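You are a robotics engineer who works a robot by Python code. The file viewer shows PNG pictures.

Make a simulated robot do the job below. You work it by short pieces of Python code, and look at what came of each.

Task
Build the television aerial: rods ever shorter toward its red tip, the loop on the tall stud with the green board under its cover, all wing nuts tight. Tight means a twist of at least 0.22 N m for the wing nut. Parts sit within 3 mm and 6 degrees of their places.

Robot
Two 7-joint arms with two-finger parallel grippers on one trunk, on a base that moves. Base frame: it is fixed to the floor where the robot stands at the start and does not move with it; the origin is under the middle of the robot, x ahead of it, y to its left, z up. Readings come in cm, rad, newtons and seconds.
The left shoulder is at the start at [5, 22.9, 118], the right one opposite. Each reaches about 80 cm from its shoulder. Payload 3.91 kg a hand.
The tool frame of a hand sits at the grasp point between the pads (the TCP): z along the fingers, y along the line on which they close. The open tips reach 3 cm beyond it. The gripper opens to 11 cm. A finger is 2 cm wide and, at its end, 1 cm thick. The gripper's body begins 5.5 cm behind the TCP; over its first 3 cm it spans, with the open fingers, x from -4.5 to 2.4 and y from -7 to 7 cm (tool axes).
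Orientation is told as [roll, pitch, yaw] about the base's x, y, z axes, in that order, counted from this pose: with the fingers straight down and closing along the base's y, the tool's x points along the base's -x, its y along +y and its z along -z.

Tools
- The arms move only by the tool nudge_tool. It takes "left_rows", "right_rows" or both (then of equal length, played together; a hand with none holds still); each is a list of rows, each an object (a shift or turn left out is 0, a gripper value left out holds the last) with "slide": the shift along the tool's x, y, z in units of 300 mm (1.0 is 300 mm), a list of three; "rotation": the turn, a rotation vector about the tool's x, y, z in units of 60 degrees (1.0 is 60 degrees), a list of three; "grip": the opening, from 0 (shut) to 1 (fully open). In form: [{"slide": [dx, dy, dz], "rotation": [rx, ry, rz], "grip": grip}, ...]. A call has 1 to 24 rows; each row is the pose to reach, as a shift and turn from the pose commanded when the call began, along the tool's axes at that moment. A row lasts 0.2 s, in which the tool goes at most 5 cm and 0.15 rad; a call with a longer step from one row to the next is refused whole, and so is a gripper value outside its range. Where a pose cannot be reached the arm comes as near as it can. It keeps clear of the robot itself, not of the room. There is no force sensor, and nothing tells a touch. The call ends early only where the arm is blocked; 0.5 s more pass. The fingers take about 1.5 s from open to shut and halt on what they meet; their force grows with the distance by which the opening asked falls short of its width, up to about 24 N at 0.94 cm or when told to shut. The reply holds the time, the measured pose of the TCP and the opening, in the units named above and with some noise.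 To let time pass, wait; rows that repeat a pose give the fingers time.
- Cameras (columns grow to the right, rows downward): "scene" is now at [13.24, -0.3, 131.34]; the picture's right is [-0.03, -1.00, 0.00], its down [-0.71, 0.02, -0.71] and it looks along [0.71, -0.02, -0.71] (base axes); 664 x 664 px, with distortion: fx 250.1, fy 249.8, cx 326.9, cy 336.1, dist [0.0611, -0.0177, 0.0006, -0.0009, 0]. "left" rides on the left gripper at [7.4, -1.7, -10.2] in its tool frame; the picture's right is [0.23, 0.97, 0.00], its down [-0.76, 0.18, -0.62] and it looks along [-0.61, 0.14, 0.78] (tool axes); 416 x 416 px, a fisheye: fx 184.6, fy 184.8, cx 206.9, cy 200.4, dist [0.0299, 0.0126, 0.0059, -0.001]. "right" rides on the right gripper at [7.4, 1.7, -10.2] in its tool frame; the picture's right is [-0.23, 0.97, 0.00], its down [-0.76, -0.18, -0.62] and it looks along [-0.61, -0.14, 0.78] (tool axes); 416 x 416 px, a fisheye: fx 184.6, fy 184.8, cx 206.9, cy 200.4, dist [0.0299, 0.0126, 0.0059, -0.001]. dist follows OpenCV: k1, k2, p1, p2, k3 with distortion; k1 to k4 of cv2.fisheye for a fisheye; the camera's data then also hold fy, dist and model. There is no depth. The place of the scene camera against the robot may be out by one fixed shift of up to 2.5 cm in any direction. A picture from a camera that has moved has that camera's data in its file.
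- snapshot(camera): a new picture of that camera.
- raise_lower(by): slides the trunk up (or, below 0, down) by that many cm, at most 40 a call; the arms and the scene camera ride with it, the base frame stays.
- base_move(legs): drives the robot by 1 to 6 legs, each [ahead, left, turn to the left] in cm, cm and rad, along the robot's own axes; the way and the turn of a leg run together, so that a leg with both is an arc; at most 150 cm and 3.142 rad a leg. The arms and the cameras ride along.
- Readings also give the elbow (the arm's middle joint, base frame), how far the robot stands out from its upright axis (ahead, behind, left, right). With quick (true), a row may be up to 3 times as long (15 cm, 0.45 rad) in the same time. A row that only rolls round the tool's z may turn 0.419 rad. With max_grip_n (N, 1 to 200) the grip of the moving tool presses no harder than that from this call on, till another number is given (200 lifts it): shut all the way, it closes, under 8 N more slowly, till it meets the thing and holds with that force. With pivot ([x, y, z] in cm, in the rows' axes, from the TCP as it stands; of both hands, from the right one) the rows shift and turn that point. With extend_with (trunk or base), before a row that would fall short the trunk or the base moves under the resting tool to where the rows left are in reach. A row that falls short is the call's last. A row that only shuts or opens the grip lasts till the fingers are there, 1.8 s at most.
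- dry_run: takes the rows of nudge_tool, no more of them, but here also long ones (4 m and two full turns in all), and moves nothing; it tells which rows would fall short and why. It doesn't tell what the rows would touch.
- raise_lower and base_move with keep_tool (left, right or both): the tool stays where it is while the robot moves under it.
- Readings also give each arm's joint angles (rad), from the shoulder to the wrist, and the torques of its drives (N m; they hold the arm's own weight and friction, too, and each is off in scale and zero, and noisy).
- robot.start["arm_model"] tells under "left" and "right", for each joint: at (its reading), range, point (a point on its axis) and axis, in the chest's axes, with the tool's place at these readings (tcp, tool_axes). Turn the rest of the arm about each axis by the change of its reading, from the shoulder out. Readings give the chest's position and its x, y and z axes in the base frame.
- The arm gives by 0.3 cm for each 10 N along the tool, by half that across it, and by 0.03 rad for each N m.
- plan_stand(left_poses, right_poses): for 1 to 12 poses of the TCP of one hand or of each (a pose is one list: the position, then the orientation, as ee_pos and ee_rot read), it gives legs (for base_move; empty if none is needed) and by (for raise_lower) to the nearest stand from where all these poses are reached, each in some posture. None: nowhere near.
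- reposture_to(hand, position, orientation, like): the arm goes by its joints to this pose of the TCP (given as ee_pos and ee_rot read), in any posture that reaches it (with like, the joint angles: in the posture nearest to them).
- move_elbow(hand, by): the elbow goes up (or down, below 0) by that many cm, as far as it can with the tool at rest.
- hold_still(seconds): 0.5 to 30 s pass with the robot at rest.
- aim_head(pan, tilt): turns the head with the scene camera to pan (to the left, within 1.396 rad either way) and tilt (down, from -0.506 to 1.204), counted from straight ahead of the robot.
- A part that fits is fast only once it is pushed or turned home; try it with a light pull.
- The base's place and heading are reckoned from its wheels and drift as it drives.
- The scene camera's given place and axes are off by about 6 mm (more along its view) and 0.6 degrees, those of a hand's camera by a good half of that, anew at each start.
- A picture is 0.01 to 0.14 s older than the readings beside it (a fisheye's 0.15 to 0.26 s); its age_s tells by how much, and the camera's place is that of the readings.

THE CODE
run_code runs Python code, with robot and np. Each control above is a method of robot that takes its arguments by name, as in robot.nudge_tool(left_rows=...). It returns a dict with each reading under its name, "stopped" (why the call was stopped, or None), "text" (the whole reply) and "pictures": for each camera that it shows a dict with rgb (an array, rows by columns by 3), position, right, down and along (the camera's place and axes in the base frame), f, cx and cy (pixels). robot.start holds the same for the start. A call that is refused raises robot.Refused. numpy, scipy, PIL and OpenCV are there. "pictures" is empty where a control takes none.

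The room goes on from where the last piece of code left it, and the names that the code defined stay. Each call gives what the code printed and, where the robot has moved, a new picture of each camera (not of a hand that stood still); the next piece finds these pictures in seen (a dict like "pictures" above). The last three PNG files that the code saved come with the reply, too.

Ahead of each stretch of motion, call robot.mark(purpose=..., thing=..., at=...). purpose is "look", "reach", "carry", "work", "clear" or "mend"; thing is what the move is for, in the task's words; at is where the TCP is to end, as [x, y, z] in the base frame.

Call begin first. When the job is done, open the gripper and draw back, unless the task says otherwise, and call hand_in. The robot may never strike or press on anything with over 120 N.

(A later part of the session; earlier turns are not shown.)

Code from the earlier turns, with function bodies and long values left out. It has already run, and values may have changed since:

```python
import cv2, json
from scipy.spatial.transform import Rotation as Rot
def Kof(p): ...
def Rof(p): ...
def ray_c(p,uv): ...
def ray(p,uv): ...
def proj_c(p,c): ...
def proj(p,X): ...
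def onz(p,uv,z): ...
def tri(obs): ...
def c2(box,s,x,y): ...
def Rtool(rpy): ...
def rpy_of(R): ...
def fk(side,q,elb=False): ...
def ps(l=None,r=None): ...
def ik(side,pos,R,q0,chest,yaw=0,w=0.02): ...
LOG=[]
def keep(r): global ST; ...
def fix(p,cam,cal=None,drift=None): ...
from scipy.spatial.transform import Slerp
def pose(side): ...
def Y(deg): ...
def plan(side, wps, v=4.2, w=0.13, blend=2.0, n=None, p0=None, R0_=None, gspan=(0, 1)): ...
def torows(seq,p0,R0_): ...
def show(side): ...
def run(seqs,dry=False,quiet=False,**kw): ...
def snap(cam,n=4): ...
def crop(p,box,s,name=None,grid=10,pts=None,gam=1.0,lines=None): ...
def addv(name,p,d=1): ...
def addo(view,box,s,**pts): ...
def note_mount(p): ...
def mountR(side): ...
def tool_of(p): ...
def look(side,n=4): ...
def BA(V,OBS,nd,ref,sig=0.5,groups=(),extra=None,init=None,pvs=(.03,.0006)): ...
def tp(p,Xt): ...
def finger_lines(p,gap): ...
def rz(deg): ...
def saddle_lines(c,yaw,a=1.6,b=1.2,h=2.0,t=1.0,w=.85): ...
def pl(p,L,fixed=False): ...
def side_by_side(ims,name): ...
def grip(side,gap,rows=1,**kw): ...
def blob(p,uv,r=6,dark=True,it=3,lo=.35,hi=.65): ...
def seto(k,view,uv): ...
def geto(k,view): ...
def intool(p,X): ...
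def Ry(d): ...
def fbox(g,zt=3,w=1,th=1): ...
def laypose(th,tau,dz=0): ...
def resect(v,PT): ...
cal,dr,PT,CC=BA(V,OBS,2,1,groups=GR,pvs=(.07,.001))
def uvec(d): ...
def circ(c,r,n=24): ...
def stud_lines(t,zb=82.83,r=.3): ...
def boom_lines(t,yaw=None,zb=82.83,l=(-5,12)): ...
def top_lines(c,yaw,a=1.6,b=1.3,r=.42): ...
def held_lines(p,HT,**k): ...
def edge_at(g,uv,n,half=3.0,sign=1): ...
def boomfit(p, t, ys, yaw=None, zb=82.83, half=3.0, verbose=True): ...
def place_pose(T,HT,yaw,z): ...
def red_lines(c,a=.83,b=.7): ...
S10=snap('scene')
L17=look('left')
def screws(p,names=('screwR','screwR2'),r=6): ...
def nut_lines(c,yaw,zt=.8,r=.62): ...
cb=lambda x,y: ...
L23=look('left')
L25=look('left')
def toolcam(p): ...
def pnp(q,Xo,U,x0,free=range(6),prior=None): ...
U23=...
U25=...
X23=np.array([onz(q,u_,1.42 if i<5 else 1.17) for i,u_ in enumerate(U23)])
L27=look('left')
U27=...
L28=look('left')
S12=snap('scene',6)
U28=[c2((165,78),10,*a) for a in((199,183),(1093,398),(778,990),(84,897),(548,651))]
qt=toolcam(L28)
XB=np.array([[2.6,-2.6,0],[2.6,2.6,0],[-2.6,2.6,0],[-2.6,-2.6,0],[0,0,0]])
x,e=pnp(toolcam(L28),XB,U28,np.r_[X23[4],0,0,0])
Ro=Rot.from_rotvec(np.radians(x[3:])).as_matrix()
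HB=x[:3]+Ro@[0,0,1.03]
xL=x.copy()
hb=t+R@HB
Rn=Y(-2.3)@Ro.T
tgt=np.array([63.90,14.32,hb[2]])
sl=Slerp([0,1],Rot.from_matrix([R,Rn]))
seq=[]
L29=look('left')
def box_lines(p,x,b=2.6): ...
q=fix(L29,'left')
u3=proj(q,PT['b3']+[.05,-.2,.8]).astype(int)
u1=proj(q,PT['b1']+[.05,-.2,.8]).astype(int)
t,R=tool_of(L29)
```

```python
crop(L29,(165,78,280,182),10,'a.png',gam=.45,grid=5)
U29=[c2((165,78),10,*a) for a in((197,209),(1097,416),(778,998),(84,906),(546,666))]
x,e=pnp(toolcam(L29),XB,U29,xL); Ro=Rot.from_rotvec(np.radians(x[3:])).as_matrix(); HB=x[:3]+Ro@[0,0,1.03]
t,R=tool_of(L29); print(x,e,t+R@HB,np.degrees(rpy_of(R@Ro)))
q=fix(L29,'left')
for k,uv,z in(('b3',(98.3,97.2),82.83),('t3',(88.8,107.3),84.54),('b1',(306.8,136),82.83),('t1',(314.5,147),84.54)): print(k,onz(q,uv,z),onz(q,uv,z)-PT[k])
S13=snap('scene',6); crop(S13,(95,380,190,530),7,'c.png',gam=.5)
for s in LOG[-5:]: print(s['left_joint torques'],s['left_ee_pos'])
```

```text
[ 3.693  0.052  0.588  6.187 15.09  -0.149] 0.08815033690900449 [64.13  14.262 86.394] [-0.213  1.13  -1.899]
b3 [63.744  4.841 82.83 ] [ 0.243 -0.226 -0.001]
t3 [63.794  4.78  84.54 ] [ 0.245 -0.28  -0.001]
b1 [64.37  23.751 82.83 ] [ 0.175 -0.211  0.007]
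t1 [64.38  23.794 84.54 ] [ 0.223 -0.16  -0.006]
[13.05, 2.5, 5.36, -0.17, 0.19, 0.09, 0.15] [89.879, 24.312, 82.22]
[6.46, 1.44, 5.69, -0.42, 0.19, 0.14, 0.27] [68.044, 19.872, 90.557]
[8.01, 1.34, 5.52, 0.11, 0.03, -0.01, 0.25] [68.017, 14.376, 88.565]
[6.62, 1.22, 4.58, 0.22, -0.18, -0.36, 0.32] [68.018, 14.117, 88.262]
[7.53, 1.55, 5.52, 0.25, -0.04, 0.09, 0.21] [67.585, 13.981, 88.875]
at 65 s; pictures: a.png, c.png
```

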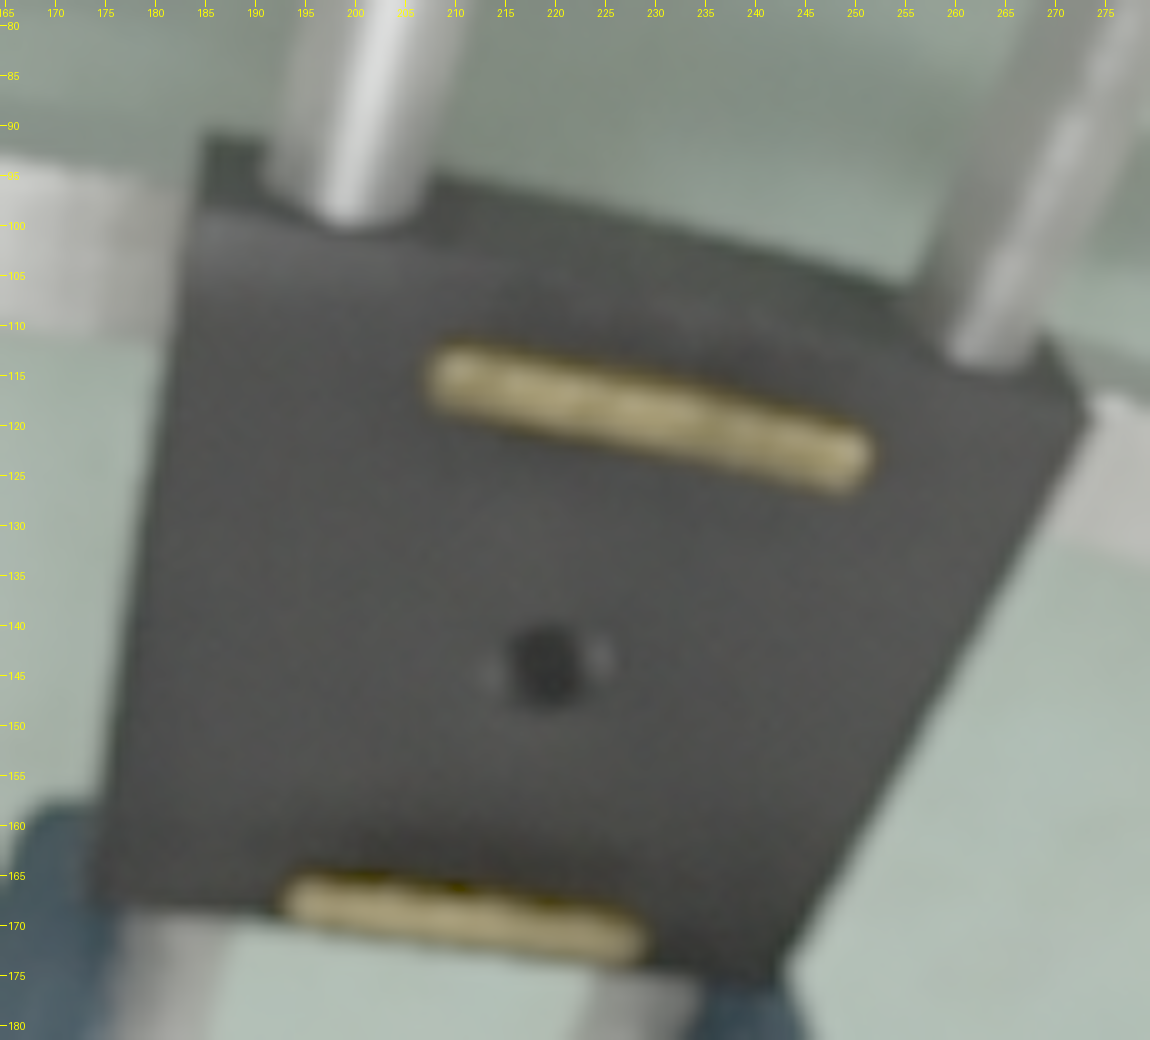

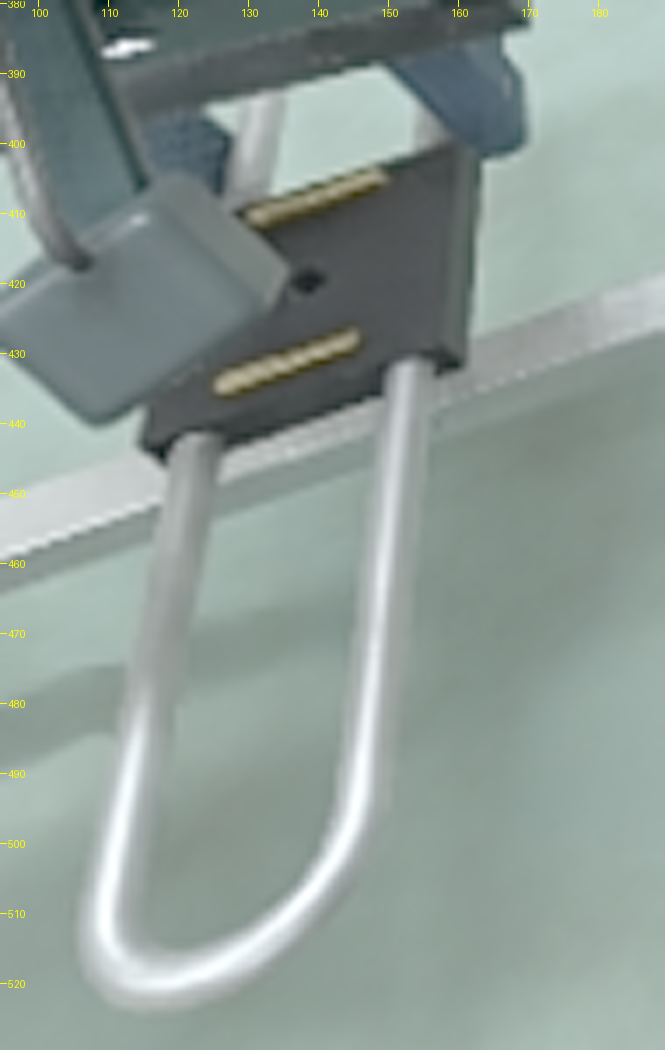

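```python
def shift_between(a,b,box):
    A=a['rgb'].mean(2)[box[1]:box[3],box[0]:box[2]].astype(np.float32);B=b['rgb'].mean(2)[box[1]:box[3],box[0]:box[2]].astype(np.float32)
    W=np.eye(2,3,dtype=np.float32); cc,W=cv2.findTransformECC(A,B,W,cv2.MOTION_TRANSLATION,(3,100,1e-5),None,1); return W[:,2],cc
print(shift_between(S10,S13,(200,398,232,422)),shift_between(S10,S13,(52,495,80,522)),shift_between(S10,S13,(58,445,90,470)))
side_by_side([crop(S10,(125,408,165,445),17,gam=.9,grid=5),crop(S13,(125,408,165,445),17,gam=.6,grid=5)],'a.png')
```

```text
(array([0.294, 0.75 ], dtype=float32), 0.9635794796812225) (array([1.275, 0.375], dtype=float32), 0.8573213536927389) (array([1.098, 0.405], dtype=float32), 0.8881789218102124)
at 65 s; pictures: a.png
```

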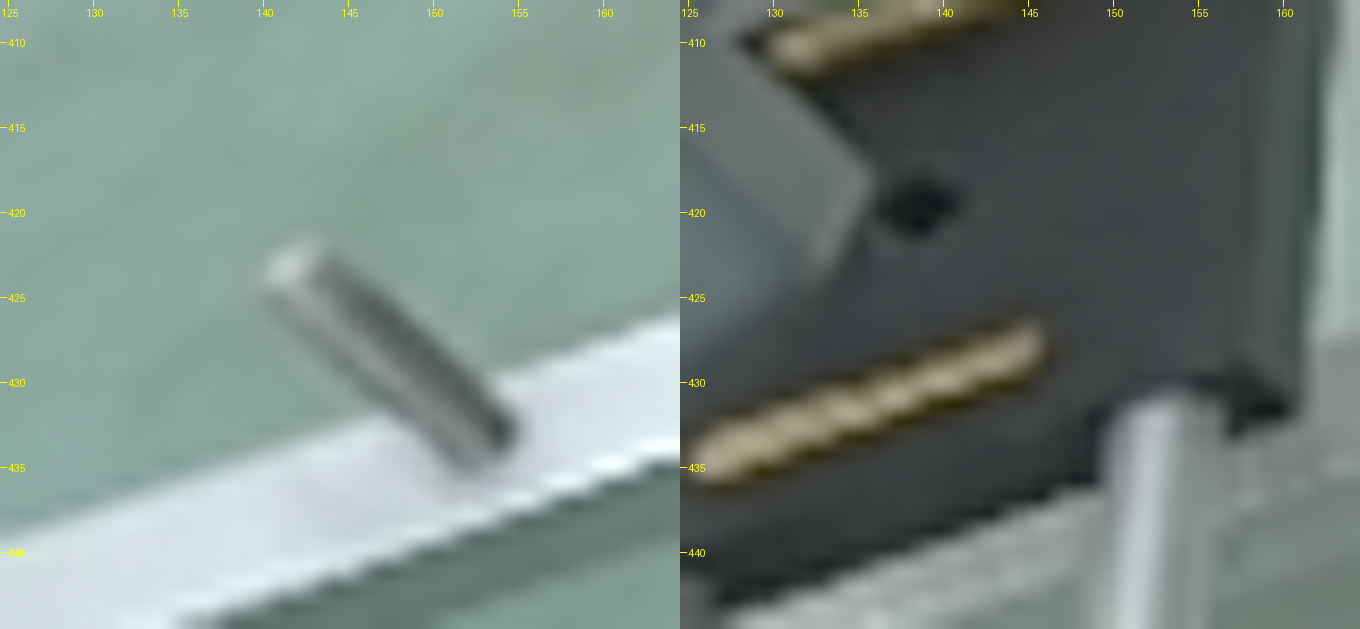

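```python
t,R=pose('left'); d=np.array([-.06,.04,0]); xL=x.copy()
r=run({'left':[(t+d+[0,0,dz],R,0) for dz in(0,-.15,-.4,-.7,-.9)]}); L30=look('left')
crop(L30,(165,78,280,182),9,'a.png',gam=.5,grid=5,lines=pl(L30,box_lines(L30,xL)))
```

```text
left [67.45, 14.13, 88.08] [  6.3  -13.87  -2.98] gap 4.23 q [1.422, 1.136, -1.501, 2.278, -1.909, 1.651, -1.656] tq [5.56, 0.1, 3.85, 0.04, 0.09, -0.45, 0.27] elb [59.76, 42.38, 107.07]
t 66.6 rows 5 chest [22.42, 3.54, 109.02]
left tool from cam [67.333 14.089 88.245] [  6.344 -13.8    -2.958]
at 67 s; pictures: scene, left, a.png
```

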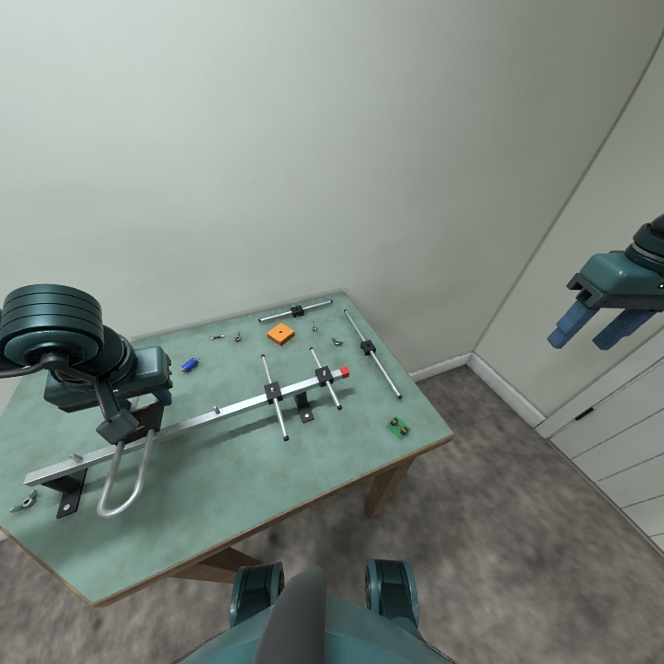

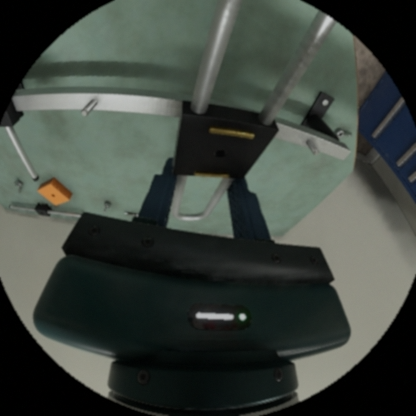

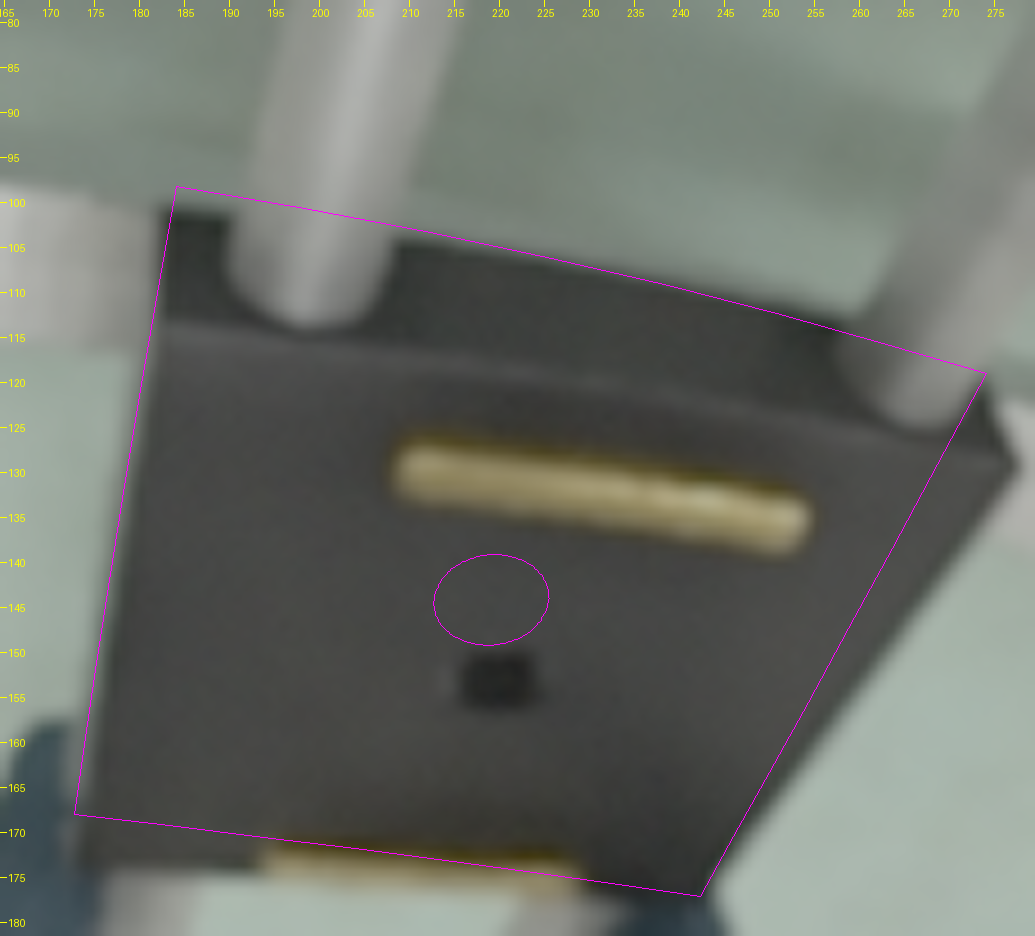

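```python
crop(L30,(165,85,290,189),9.5,'a.png',gam=.45,grid=5)
q=fix(L30,'left'); u3=proj(q,PT['b3']+[.05,-.2,.8]).astype(int); u1=proj(q,PT['b1']+[.05,-.2,.8]).astype(int)
side_by_side([crop(L30,(u[0]-17,u[1]-17,u[0]+18,u[1]+18),18,gam=1.1,grid=5) for u in(u3,u1)],'b.png')
S14=snap('scene',6); crop(S14,(95,380,190,530),7,'c.png',gam=.5)
o=boomfit(L30,[63.9,14.32,0],[-8,-7,-6,-5,-4,6,7,8],yaw=-2.1,half=4)
```

```text
[[-8.    -7.    -6.    -5.    -4.     6.     7.     8.   ]
 [ 0.005  0.011  0.01   0.009  0.022 -0.009  0.006 -0.004]
 [-0.046 -0.043 -0.045 -0.057 -0.059    nan -0.047 -0.064]
 [-0.02  -0.016 -0.017 -0.024 -0.019    nan -0.02  -0.034]]
at 67 s; pictures: a.png, b.png, c.png
```

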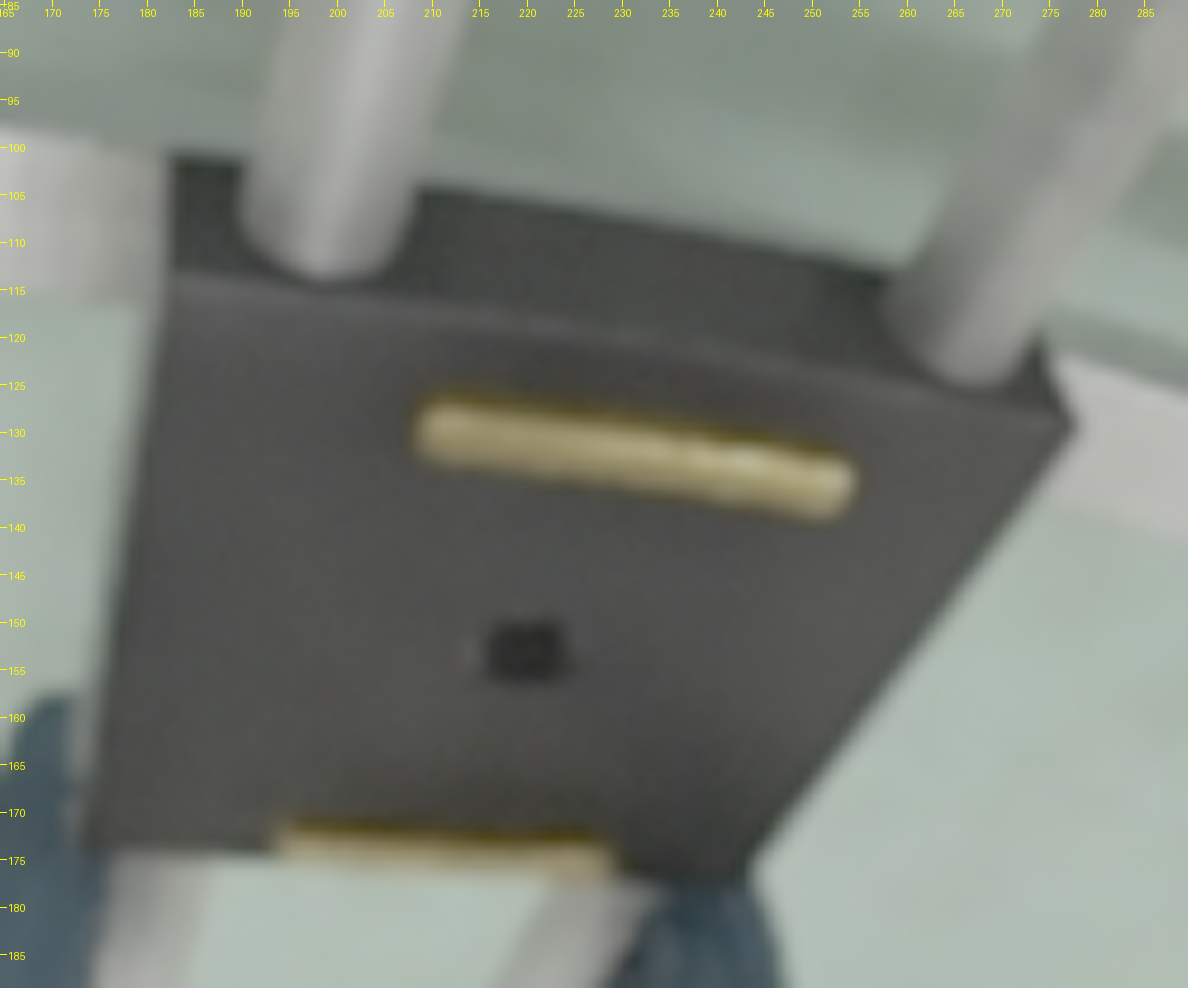

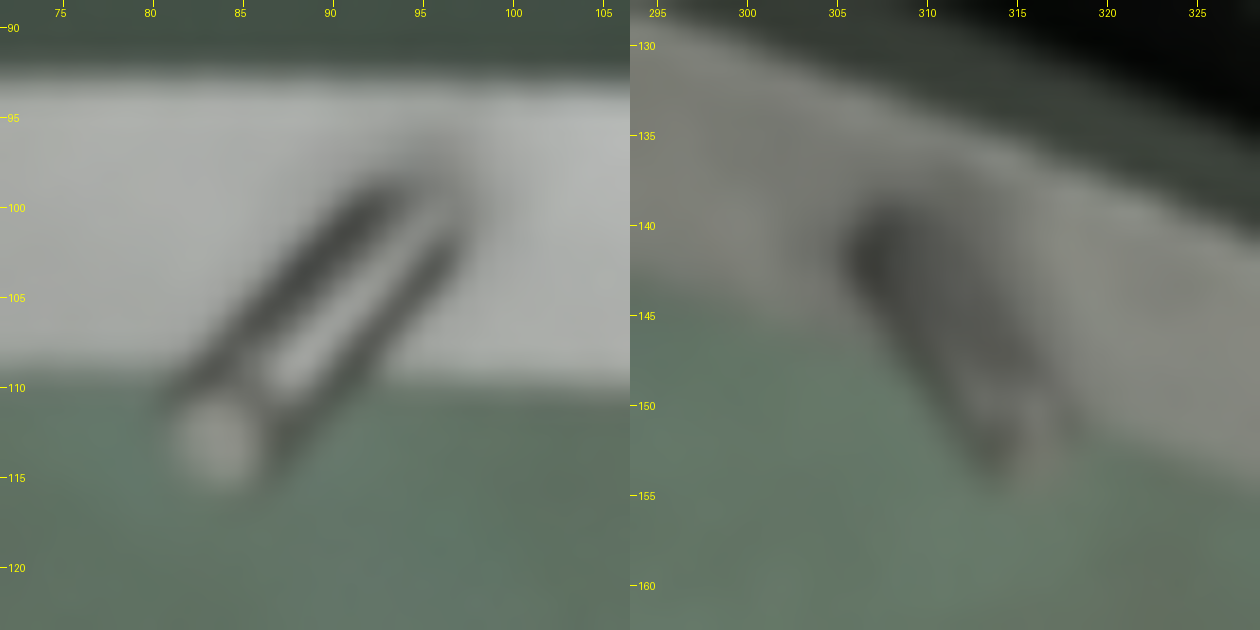

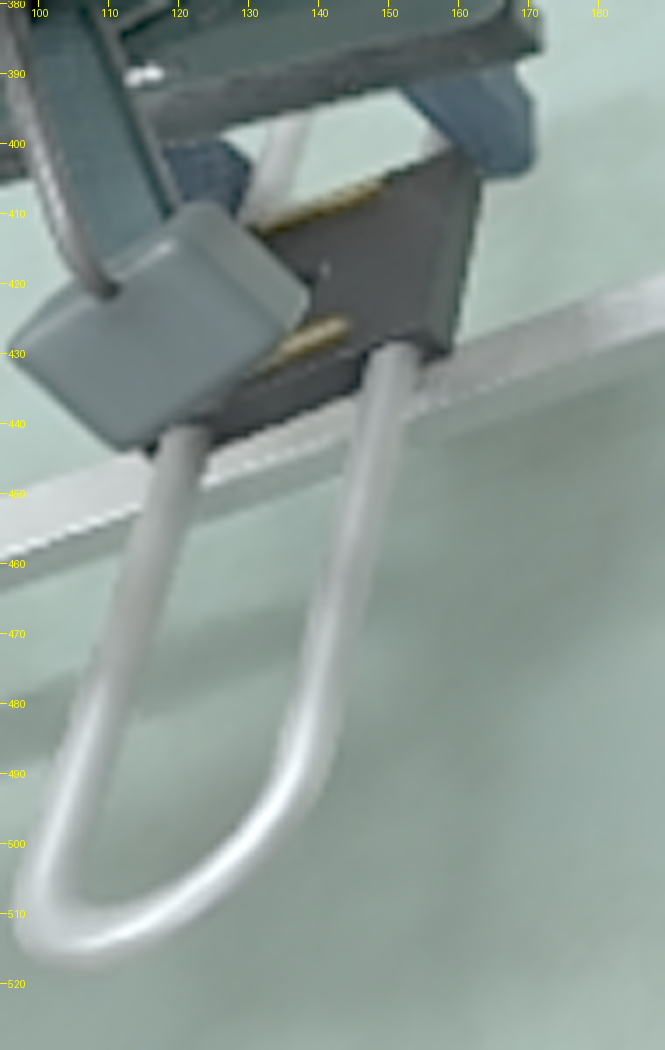

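```python
cb=lambda a:c2((165,85),9.5,*a)
U30=[cb(a) for a in((168,270),(1080,425),(748,888),(78,851),(525,653),(170,152),(1042,332))]
def XBs(b,th=1.0): return np.array([[b,-b,0],[b,b,0],[-b,b,0],[-b,-b,0],[0,0,0],[b,-b,th],[b,b,th]])
x,e=pnp(toolcam(L30),XBs(2.6),U30,xL); Ro=Rot.from_rotvec(np.radians(x[3:])).as_matrix(); print(x,e)
qt=toolcam(L30)
def onplane(q,uv,p0,n): d=ray(q,uv); return q['position']+d*((p0-q['position'])@n)/(d@n)
for a in((236,205),(416,212),(320,281),(880,310),(1037,342),(970,390)):
    print(Ro.T@(onplane(qt,cb(a),x[:3]+Ro@[2.6,0,0],Ro[:,0])-x[:3]))
STUD={}
for p,nm,o in((L27,27,((107.2,100.3),(97.9,104.7),(304.5,143.6),(312.5,151.5))),(L28,28,((105,98.3),(95,104.3),(310.6,143),(318.8,151.5))),(L29,29,((98.3,97.2),(88.8,107.3),(306.8,136),(314.5,147))),(L30,30,((94.3,100.7),(83.9,112.9),(308,141),(316,152.2)))):
    q=fix(p,'left'); X=np.array([onz(q,uv,z) for uv,z in zip(o,(82.83,84.54,82.83,84.54))]); STUD[nm]=X.mean(0); print(nm,X.mean(0),X[2,1]-X[0,1],X[3,1]-X[1,1])
for b in(2.45,2.5,2.55,2.6,2.65):
    print('size',2*b)
    for p,nm,U in((L27,27,U27[:5]),(L28,28,U28),(L29,29,U29),(L30,30,U30)):
        x_,e=pnp(toolcam(p),XBs(b)[:len(U)],U,xL); Ro_=Rot.from_rotvec(np.radians(x_[3:])).as_matrix(); t,R=tool_of(p)
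        s=np.r_[STUD[nm][:2],86.15]; print('  ',nm,'stud tip in box frame',Ro_.T@((s-t)@R-x_[:3]),np.degrees(rpy_of(R@Ro_)))
```

```text
[ 3.403  0.137 -0.065  9.328 24.783 -0.768] 0.5640118221675446
[ 2.6   -2.259  0.622]
[ 2.6   -1.296  0.783]
[ 2.6   -1.838  0.062]
[2.6   1.424 0.694]
[2.6   2.516 0.757]
[2.6   1.858 0.133]
27 [63.893 14.29  83.685] 18.759452508651357 18.773309501833197
28 [63.892 14.317 83.685] 18.90367359609032 18.908321980366015
29 [64.072 14.291 83.685] 18.910194478001923 19.013559787704295
30 [63.926 14.36  83.685] 18.939207944023195 19.087806989011348
size 4.9
   27 stud tip in box frame [-0.176 -0.082  1.64 ] [-0.558  4.322 -1.684]
   28 stud tip in box frame [-0.116  0.223  1.731] [-4.385  8.628 -2.701]
   29 stud tip in box frame [-0.328  0.192  1.805] [-0.213  1.13  -1.899]
   30 stud tip in box frame [-0.62   0.214  1.758] [-2.963 11.033 -1.445]
size 5.0
   27 stud tip in box frame [-0.084 -0.12   1.425] [-0.558  4.322 -1.684]
   28 stud tip in box frame [0.006 0.169 1.55 ] [-4.385  8.628 -2.701]
   29 stud tip in box frame [-0.201  0.137  1.628] [-0.213  1.13  -1.899]
   30 stud tip in box frame [-0.469  0.157  1.623] [-3.036 10.999 -1.47 ]
size 5.1
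   27 stud tip in box frame [ 0.008 -0.157  1.211] [-0.558  4.322 -1.684]
   28 stud tip in box frame [0.128 0.115 1.369] [-4.385  8.628 -2.701]
   29 stud tip in box frame [-0.073  0.083  1.451] [-0.213  1.13  -1.899]
   30 stud tip in box frame [-0.317  0.1    1.489] [-3.105 10.963 -1.494]
size 5.2
   27 stud tip in box frame [ 0.1   -0.194  0.997] [-0.558  4.322 -1.684]
   28 stud tip in box frame [0.25  0.061 1.187] [-4.385  8.628 -2.701]
   29 stud tip in box frame [0.054 0.029 1.275] [-0.213  1.13  -1.899]
   30 stud tip in box frame [-0.166  0.042  1.354] [-3.169 10.926 -1.516]
size 5.3
   27 stud tip in box frame [ 0.192 -0.232  0.783] [-0.558  4.322 -1.684]
   28 stud tip in box frame [0.372 0.007 1.006] [-4.385  8.628 -2.701]
   29 stud tip in box frame [ 0.182 -0.026  1.098] [-0.213  1.13  -1.899]
   30 stud tip in box frame [-0.014 -0.016  1.219] [-3.23  10.887 -1.537]
at 67 s; pictures: none, as the robot has not moved
```

```python
x,e=pnp(toolcam(L30),XBs(2.56),U30,xL); Ro=Rot.from_rotvec(np.radians(x[3:])).as_matrix(); H0=x[:3].copy()
t,R=pose('left'); h=t+R@H0; print(h)
Rn=Y(-2.3)@Ro.T
def lp(c,Rk=None): Rk=Rn if Rk is None else Rk; return (np.array(c)-Rk@H0,Rk,0)
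tips=np.array([[a,s*b,3] for a in(-.9,.9) for s in(-1,1) for b in(2.15,3.15)])
print('lowest tip below box top',((tips-H0)@Rn.T)[:,2].min())
drop=max(77.62,75.95-((tips-H0)@Rn.T)[:,2].min()); print(drop)
sl=Slerp([0,1],Rot.from_matrix([R,Rn]))
w=[lp(h+[0,0,1.8],sl(.5).as_matrix()),lp([66.5,15,89.6]),lp([79.3,18.5,89]),lp([79.3,18.5,drop+1.2]),lp([79.3,18.5,drop])]
sq={'left':plan('left',w,v=2.8,blend=1.0)}
for p_,R_,g in sq['left']: print(p_+R_@H0,p_+R_@(H0+Ro@[12.7,0,.9]))
r=run(sq,dry=True)
```

```text
[63.922 14.351 87.642]
lowest tip below box top -2.3313094056734815
78.28130940567348
[63.948 14.357 88.165] [51.273 14.666 89.328]
[64.59  14.52  89.299] [51.865 14.922 89.397]
[66.975 15.136 89.532] [54.285 15.646 88.632]
[69.491 15.818 89.46 ] [56.801 16.327 88.56 ]
[72.008 16.506 89.342] [59.318 17.016 88.442]
[74.525 17.194 89.224] [61.835 17.704 88.324]
[77.039 17.882 89.103] [64.35  18.392 88.203]
[79.031 18.426 88.464] [66.341 18.936 87.564]
[79.299 18.5   86.118] [66.61  19.01  85.218]
[79.3   18.5   83.506] [66.61  19.01  82.606]
[79.3   18.5   80.894] [66.61  19.01  79.994]
[79.3   18.5   78.934] [66.61  19.01  78.034]
[79.3   18.5   78.281] [66.61  19.01  77.381]
13 every row is in reach
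at 67 s; pictures: scene
```

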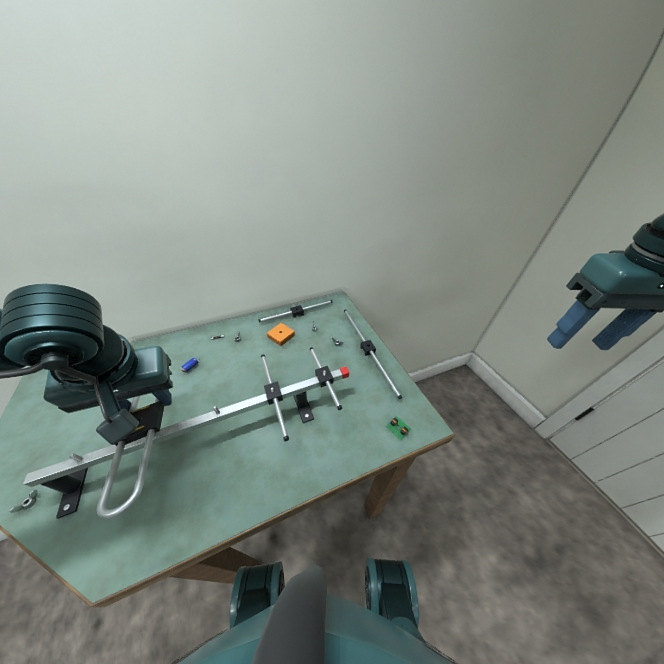

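```python
Rn2=Rot.from_rotvec(np.radians(-6)*uvec(-2.3)).as_matrix()@Rn
print(np.degrees(rpy_of(Rn)),np.degrees(rpy_of(Rn2)))
lo=((tips-H0)@Rn2.T)[:,2].min(); drop=75.98-lo; print(drop)
w=[lp(h+[0,0,1.9],sl(.5).as_matrix()),lp([66.5,15,89.8]),lp([79.5,18.5,89.2],Rn2),lp([79.5,18.5,drop+1.5],Rn2),lp([79.5,18.5,drop+.3],Rn2)]
robot.mark(purpose="mend",thing="loop",at=w[-1][0].tolist())
r=run({'left':plan('left',w,v=2.8,blend=1.0)}); L31=look('left')
t,R=tool_of(L31); print('lowest tip',(t+tips@R.T)[:,2].min(),'box',t+R@H0)
crop(L31,(140,40,320,235),5,'a.png',gam=.6)
```

```text
[ 10.079 -24.628  -5.294] [  3.476 -24.797  -2.531]
78.00104167457665
left [82.92, 18.2, 79.6] [  3.32 -25.1   -2.46] gap 4.23 q [1.299, 1.126, -1.609, 1.789, -2.192, 1.178, -1.946] tq [9.58, 2.41, 6.3, 0.34, -0.26, -0.06, 0.21] elb [59.71, 42.31, 104.4]
t 69.6 rows 13 chest [22.38, 3.39, 108.73]
left tool from cam [83.012 18.186 79.548] [  3.331 -25.096  -2.305]
lowest tip 76.28790643449102 box [79.785 18.414 78.282]
at 70 s; pictures: scene, left, a.png
```

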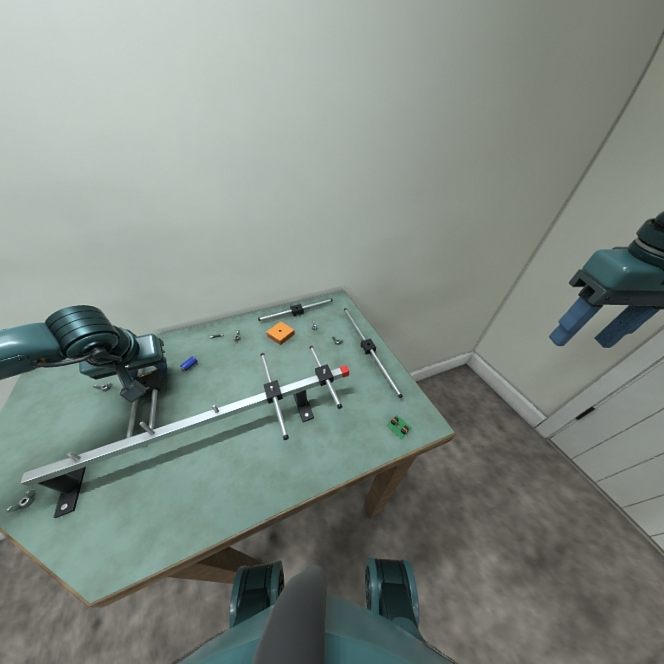

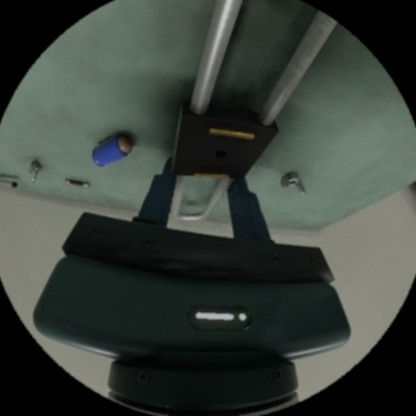

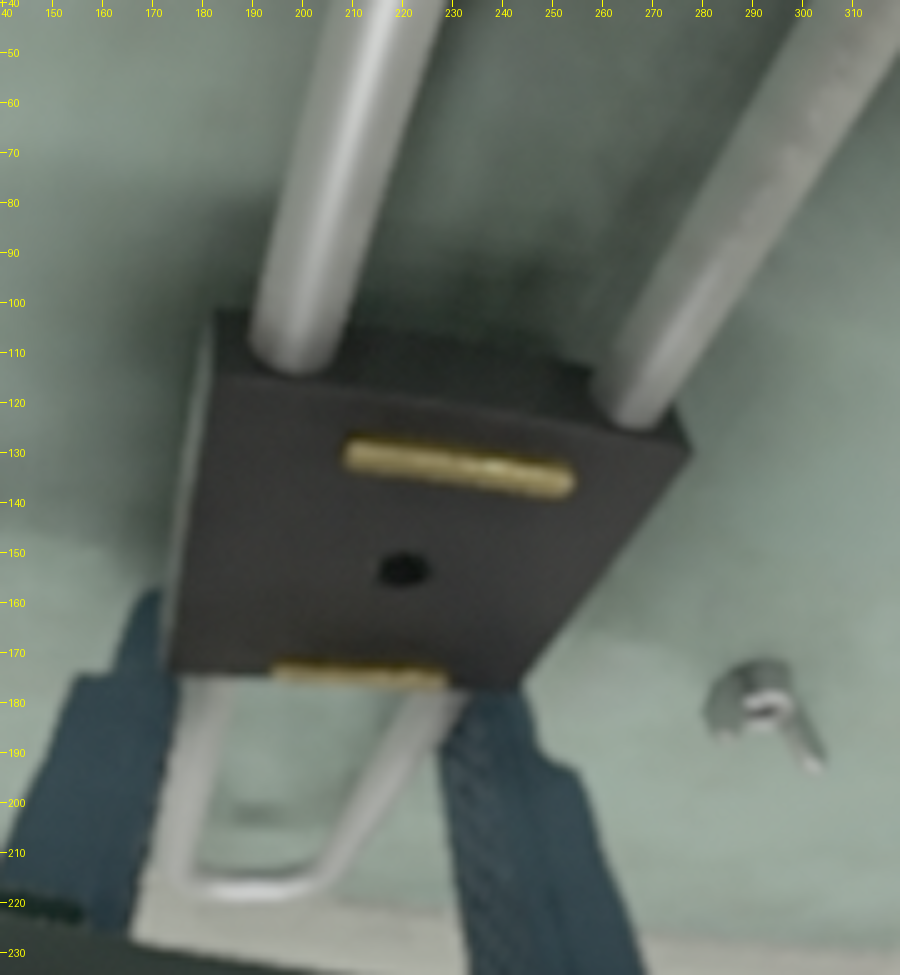

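```python
t,R=pose('left')
r=run({'left':[(t+[0,0,-.2],R,0),(t+[0,0,-.32],R,0)]},quiet=True)
r=grip('left',5.8); L32=look('left')
t,R=pose('left')
r=run({'left':plan('left',[([86.7,18.15,79.3],Y(-2.3),5.8)],v=2,w=.11)}); L33=look('left')
crop(L33,(160,20,310,200),6,'a.png',gam=.6)
```

```text
left [82.91, 18.49, 79.26] [  3.27 -25.21  -2.23] gap 5.75 q [1.292, 1.133, -1.611, 1.789, -2.197, 1.168, -1.946] tq [8.43, 0.29, 5.41, 1.04, 0.1, -0.55, 0.23] elb [59.45, 42.45, 104.46]
left tool from cam [83.036 18.338 79.26 ] [  3.209 -25.131  -2.288]
left [86.41, 18.08, 79.2] [ 0.11  0.06 -2.46] gap 5.81 q [1.339, 0.902, -1.538, 1.234, -1.656, 1.384, -2.454] tq [13.1, 2.37, 5.61, 0.39, 0.08, 0.12, 0.23] elb [63.18, 36.06, 104.02]
t 72.8 rows 7 chest [22.37, 3.4, 108.73]
left tool from cam [86.325 17.879 79.128] [-0.079  0.072 -2.523]
at 73 s; pictures: scene, left, a.png
```

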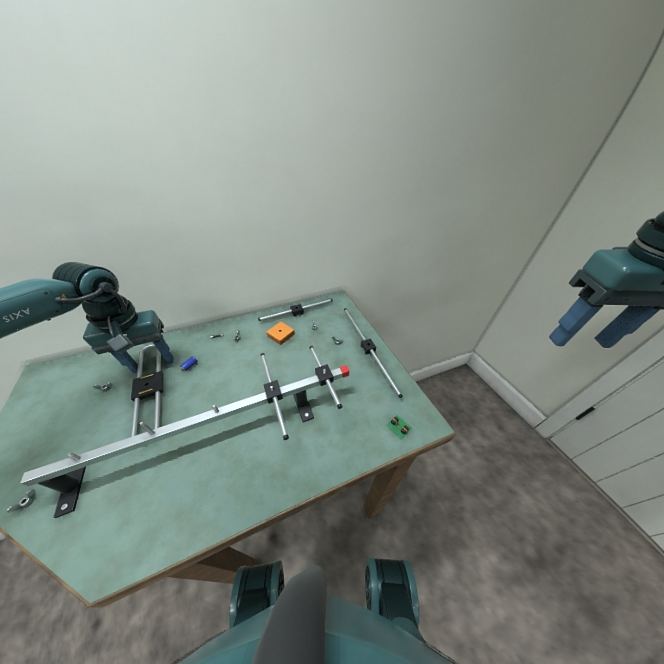

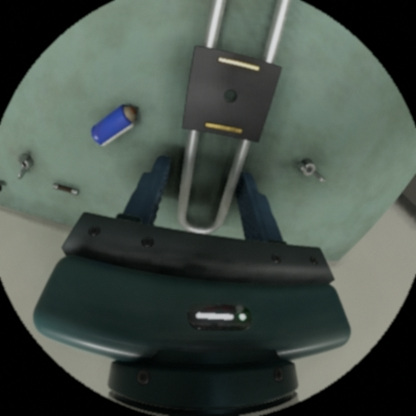

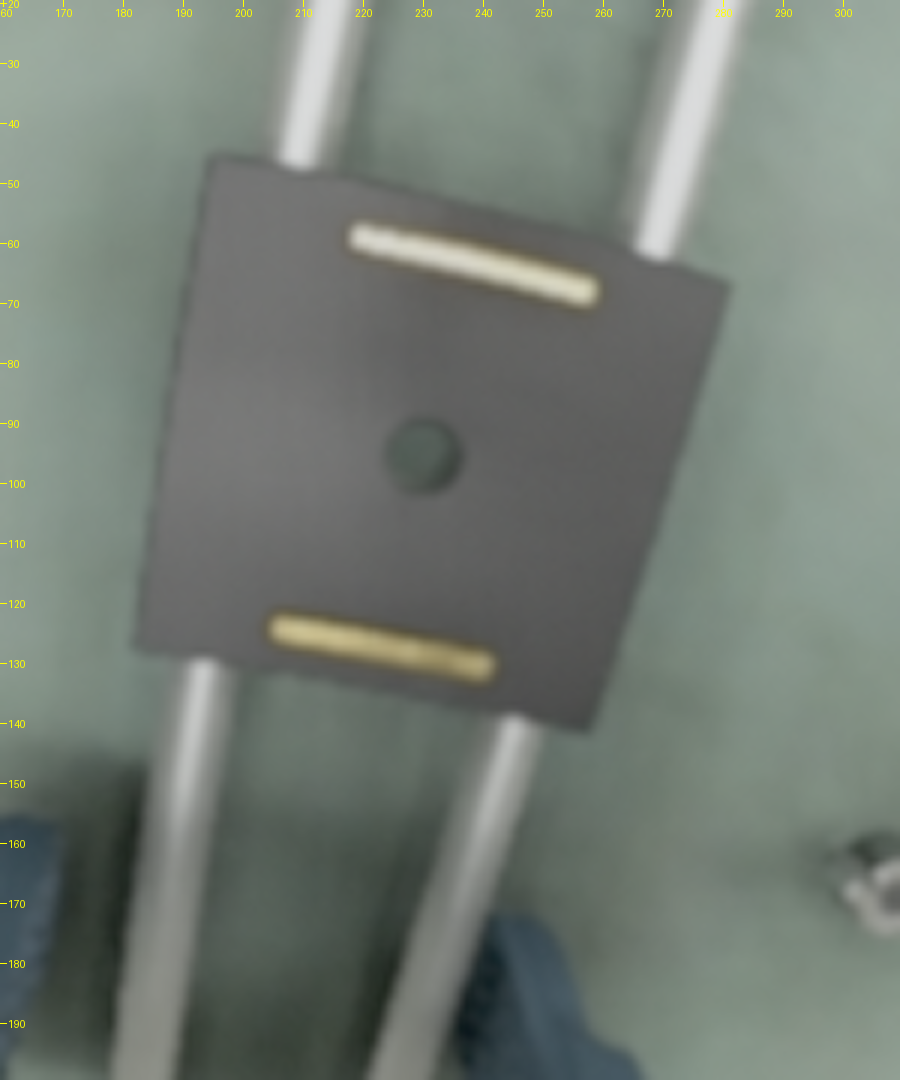

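```python
U33=[c2((160,20),6,*a) for a in((209,152),(734,285),(593,735),(130,649),(424,457))]
qt=toolcam(L33); X33=np.array([onz(qt,u_,1.5) for u_ in U33]); print(X33,[np.linalg.norm(X33[i]-X33[(i+1)%4]) for i in range(4)])
r=grip('left',0); L34=look('left')
t,R=pose('left')
robot.mark(purpose="carry",thing="loop",at=[70.7,14.3,85.4])
sq={'left':plan('left',[(t+[0,0,11.3],R,0),([72,19,90.6],Y(-2.3),0)],v=2.8,blend=1.2)}
for p_,R_,g in sq['left']: print(p_+R_@[19.4,0,2.4])
r=run(sq); L35=look('left')
side_by_side([crop(L34,(170,30,295,155),5.5,gam=.6),crop(L35,(170,30,295,155),5.5,gam=.6)],'a.png')
crop(L35,(60,20,350,170),4.5,'b.png',gam=.8)
```

```text
[[ 9.152 -2.732  1.5  ]
 [ 9.387  2.516  1.5  ]
 [ 4.224  2.747  1.5  ]
 [ 3.955 -2.497  1.5  ]
 [ 6.675  0.015  1.5  ]] [np.float64(5.253278179131401), np.float64(5.168363480585189), np.float64(5.2514740846018775), np.float64(5.202151114695669)]
left [86.4, 18.07, 79.22] [ 0.11  0.06 -2.46] gap 4.27 q [1.34, 0.902, -1.538, 1.236, -1.656, 1.384, -2.454] tq [12.61, 2.48, 5.66, -0.02, 0.12, 0.06, 0.21] elb [63.18, 36.06, 104.02]
left tool from cam [86.324 17.86  79.155] [-0.067  0.024 -2.53 ]
[66.942 18.713 77.405]
[66.942 18.713 79.33 ]
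[66.942 18.713 81.897]
[66.941 18.714 84.464]
[66.812 18.724 86.902]
[65.354 18.832 88.021]
[62.852 19.018 88.102]
[60.293 19.208 88.127]
[57.734 19.398 88.151]
[55.175 19.588 88.176]
[53.255 19.731 88.194]
[52.616 19.779 88.2  ]
left [72.07, 19.24, 90.72] [ 0.17  0.06 -2.41] gap 4.27 q [1.491, 1.267, -1.452, 1.99, -1.576, 1.621, -2.068] tq [7.64, 1.43, 5.87, -0.39, 0.25, 0.04, 0.15] elb [57.13, 45.24, 107.99]
t 76.7 rows 12 chest [22.28, 3.39, 108.95]
left tool from cam [72.063 19.029 90.62 ] [ 0.261  0.135 -2.373]
at 77 s; pictures: scene, left, a.png, b.png
```

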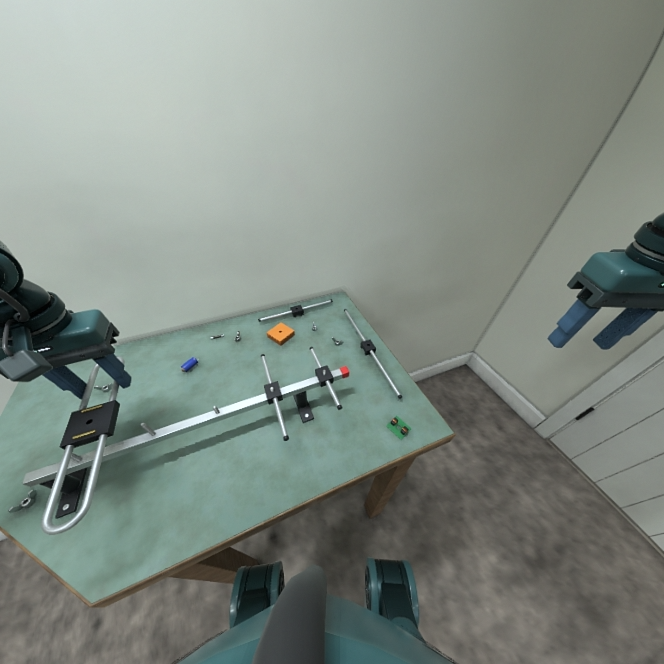

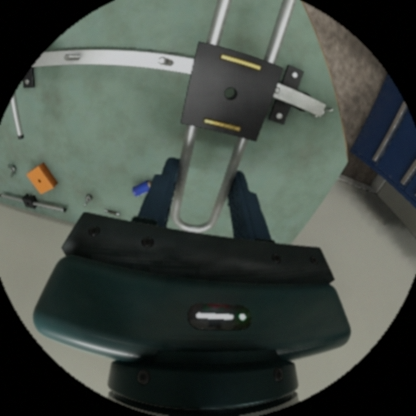

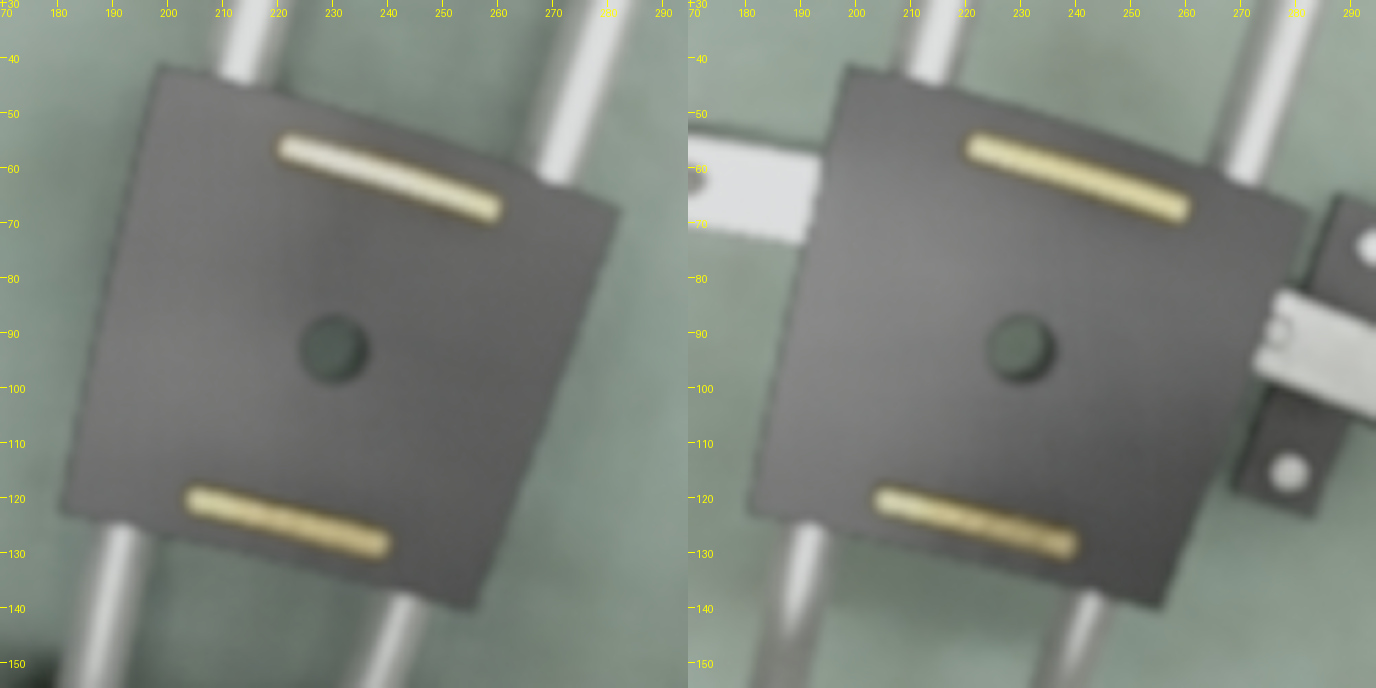

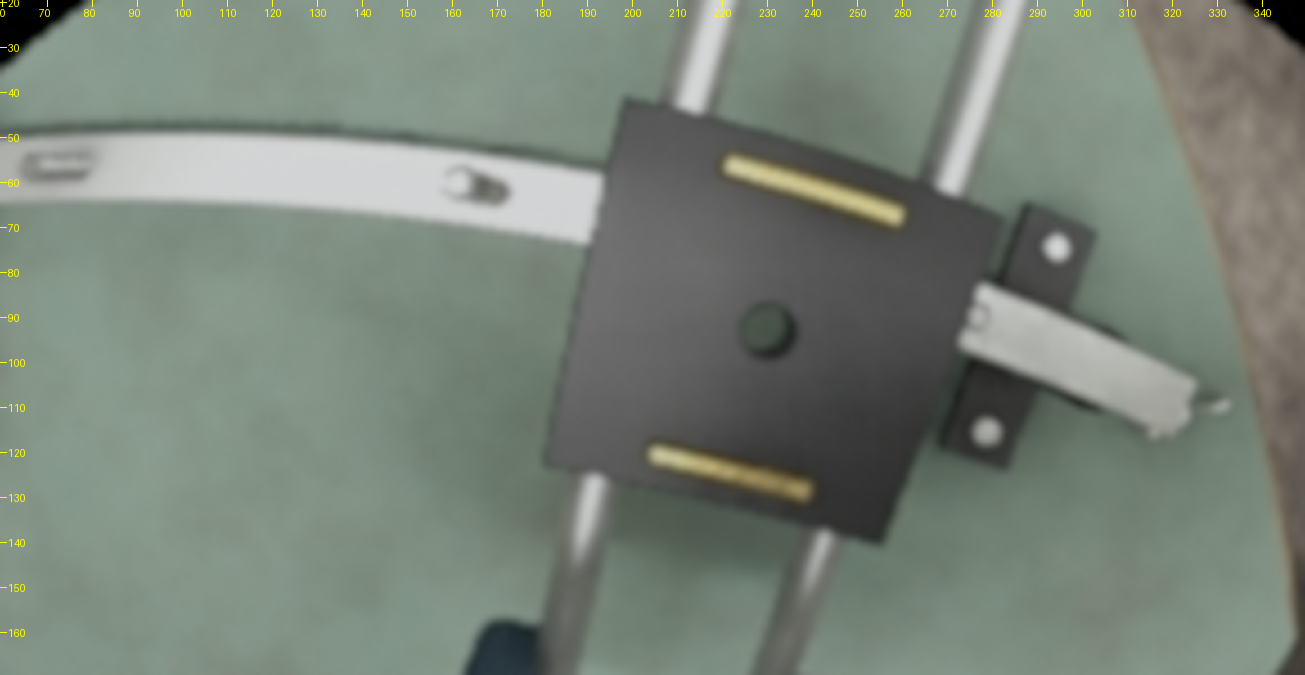

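```python
U35=[c2((170,30),5.5,a[0]-688,a[1]) for a in((846,63),(1313,210),(1163,613),(745,515),(1021,349))]
x,e=pnp(toolcam(L35),XB,U35,[6.7,0,1.4,0,0,0]); Ro=Rot.from_rotvec(np.radians(x[3:])).as_matrix(); HB=x[:3]+Ro@[0,0,1.05]; xL=x.copy(); print(x,e,HB)
q=fix(L35,'left'); 
for z in(86,86.2,86.4): print(onz(q,c2((60,20),4.5,459,182),z))
print(onz(q,c2((60,20),4.5,494,191),82.83))
T2=onz(q,c2((60,20),4.5,459,182),86.2); Rn=Y(-2.3)
p_=T2+[0,0,.65]-Rn@HB
r=run({'left':plan('left',[(p_,Rn,0)],v=2)}); L36=look('left')
t,R=tool_of(L36); hb=t+R@HB; print(hb,T2)
crop(L36,(213,76,248,111),24,'a.png',gam=.8,grid=5,lines=pl(L36,[circ(hb,.4),circ([hb[0],hb[1],86.2],.25)]))
crop(L36,(90,25,350,160),4.5,'b.png',gam=.8,lines=pl(L36,box_lines(L36,xL)))
o=boomfit(L36,T2,[-8,-7,-6,-5,-4,6,7,8],yaw=-2.2,half=4)
```

```text
[ 6.817 -0.004  1.569  0.22   0.253  0.446] 0.24651001871790387 [ 6.821 -0.008  2.619]
[63.807 14.254 86.   ]
[63.815 14.299 86.2  ]
[63.822 14.344 86.4  ]
[63.802 14.265 82.83 ]
left [70.77, 14.07, 89.34] [ 0.17  0.06 -2.41] gap 4.27 q [1.461, 1.134, -1.459, 2.007, -1.607, 1.604, -1.92] tq [8.67, 0.71, 5.94, -0.1, 0.05, -0.03, 0.25] elb [59.78, 42.15, 107.34]
t 78.1 rows 5 chest [22.28, 3.39, 108.95]
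left tool from cam [70.706 14.194 89.349] [ 0.269  0.229 -2.351]
[63.88  14.479 86.757] [63.815 14.299 86.2  ]
[[-8.    -7.    -6.    -5.    -4.     6.     7.     8.   ]
 [ 0.034  0.032  0.032  0.025  0.026  0.023  0.026  0.018]
 [-0.01  -0.005 -0.008  0.001 -0.005  0.008  0.012  0.031]
 [ 0.012  0.013  0.012  0.013  0.01   0.015  0.019  0.024]]
at 78 s; pictures: scene, left, a.png, b.png
```

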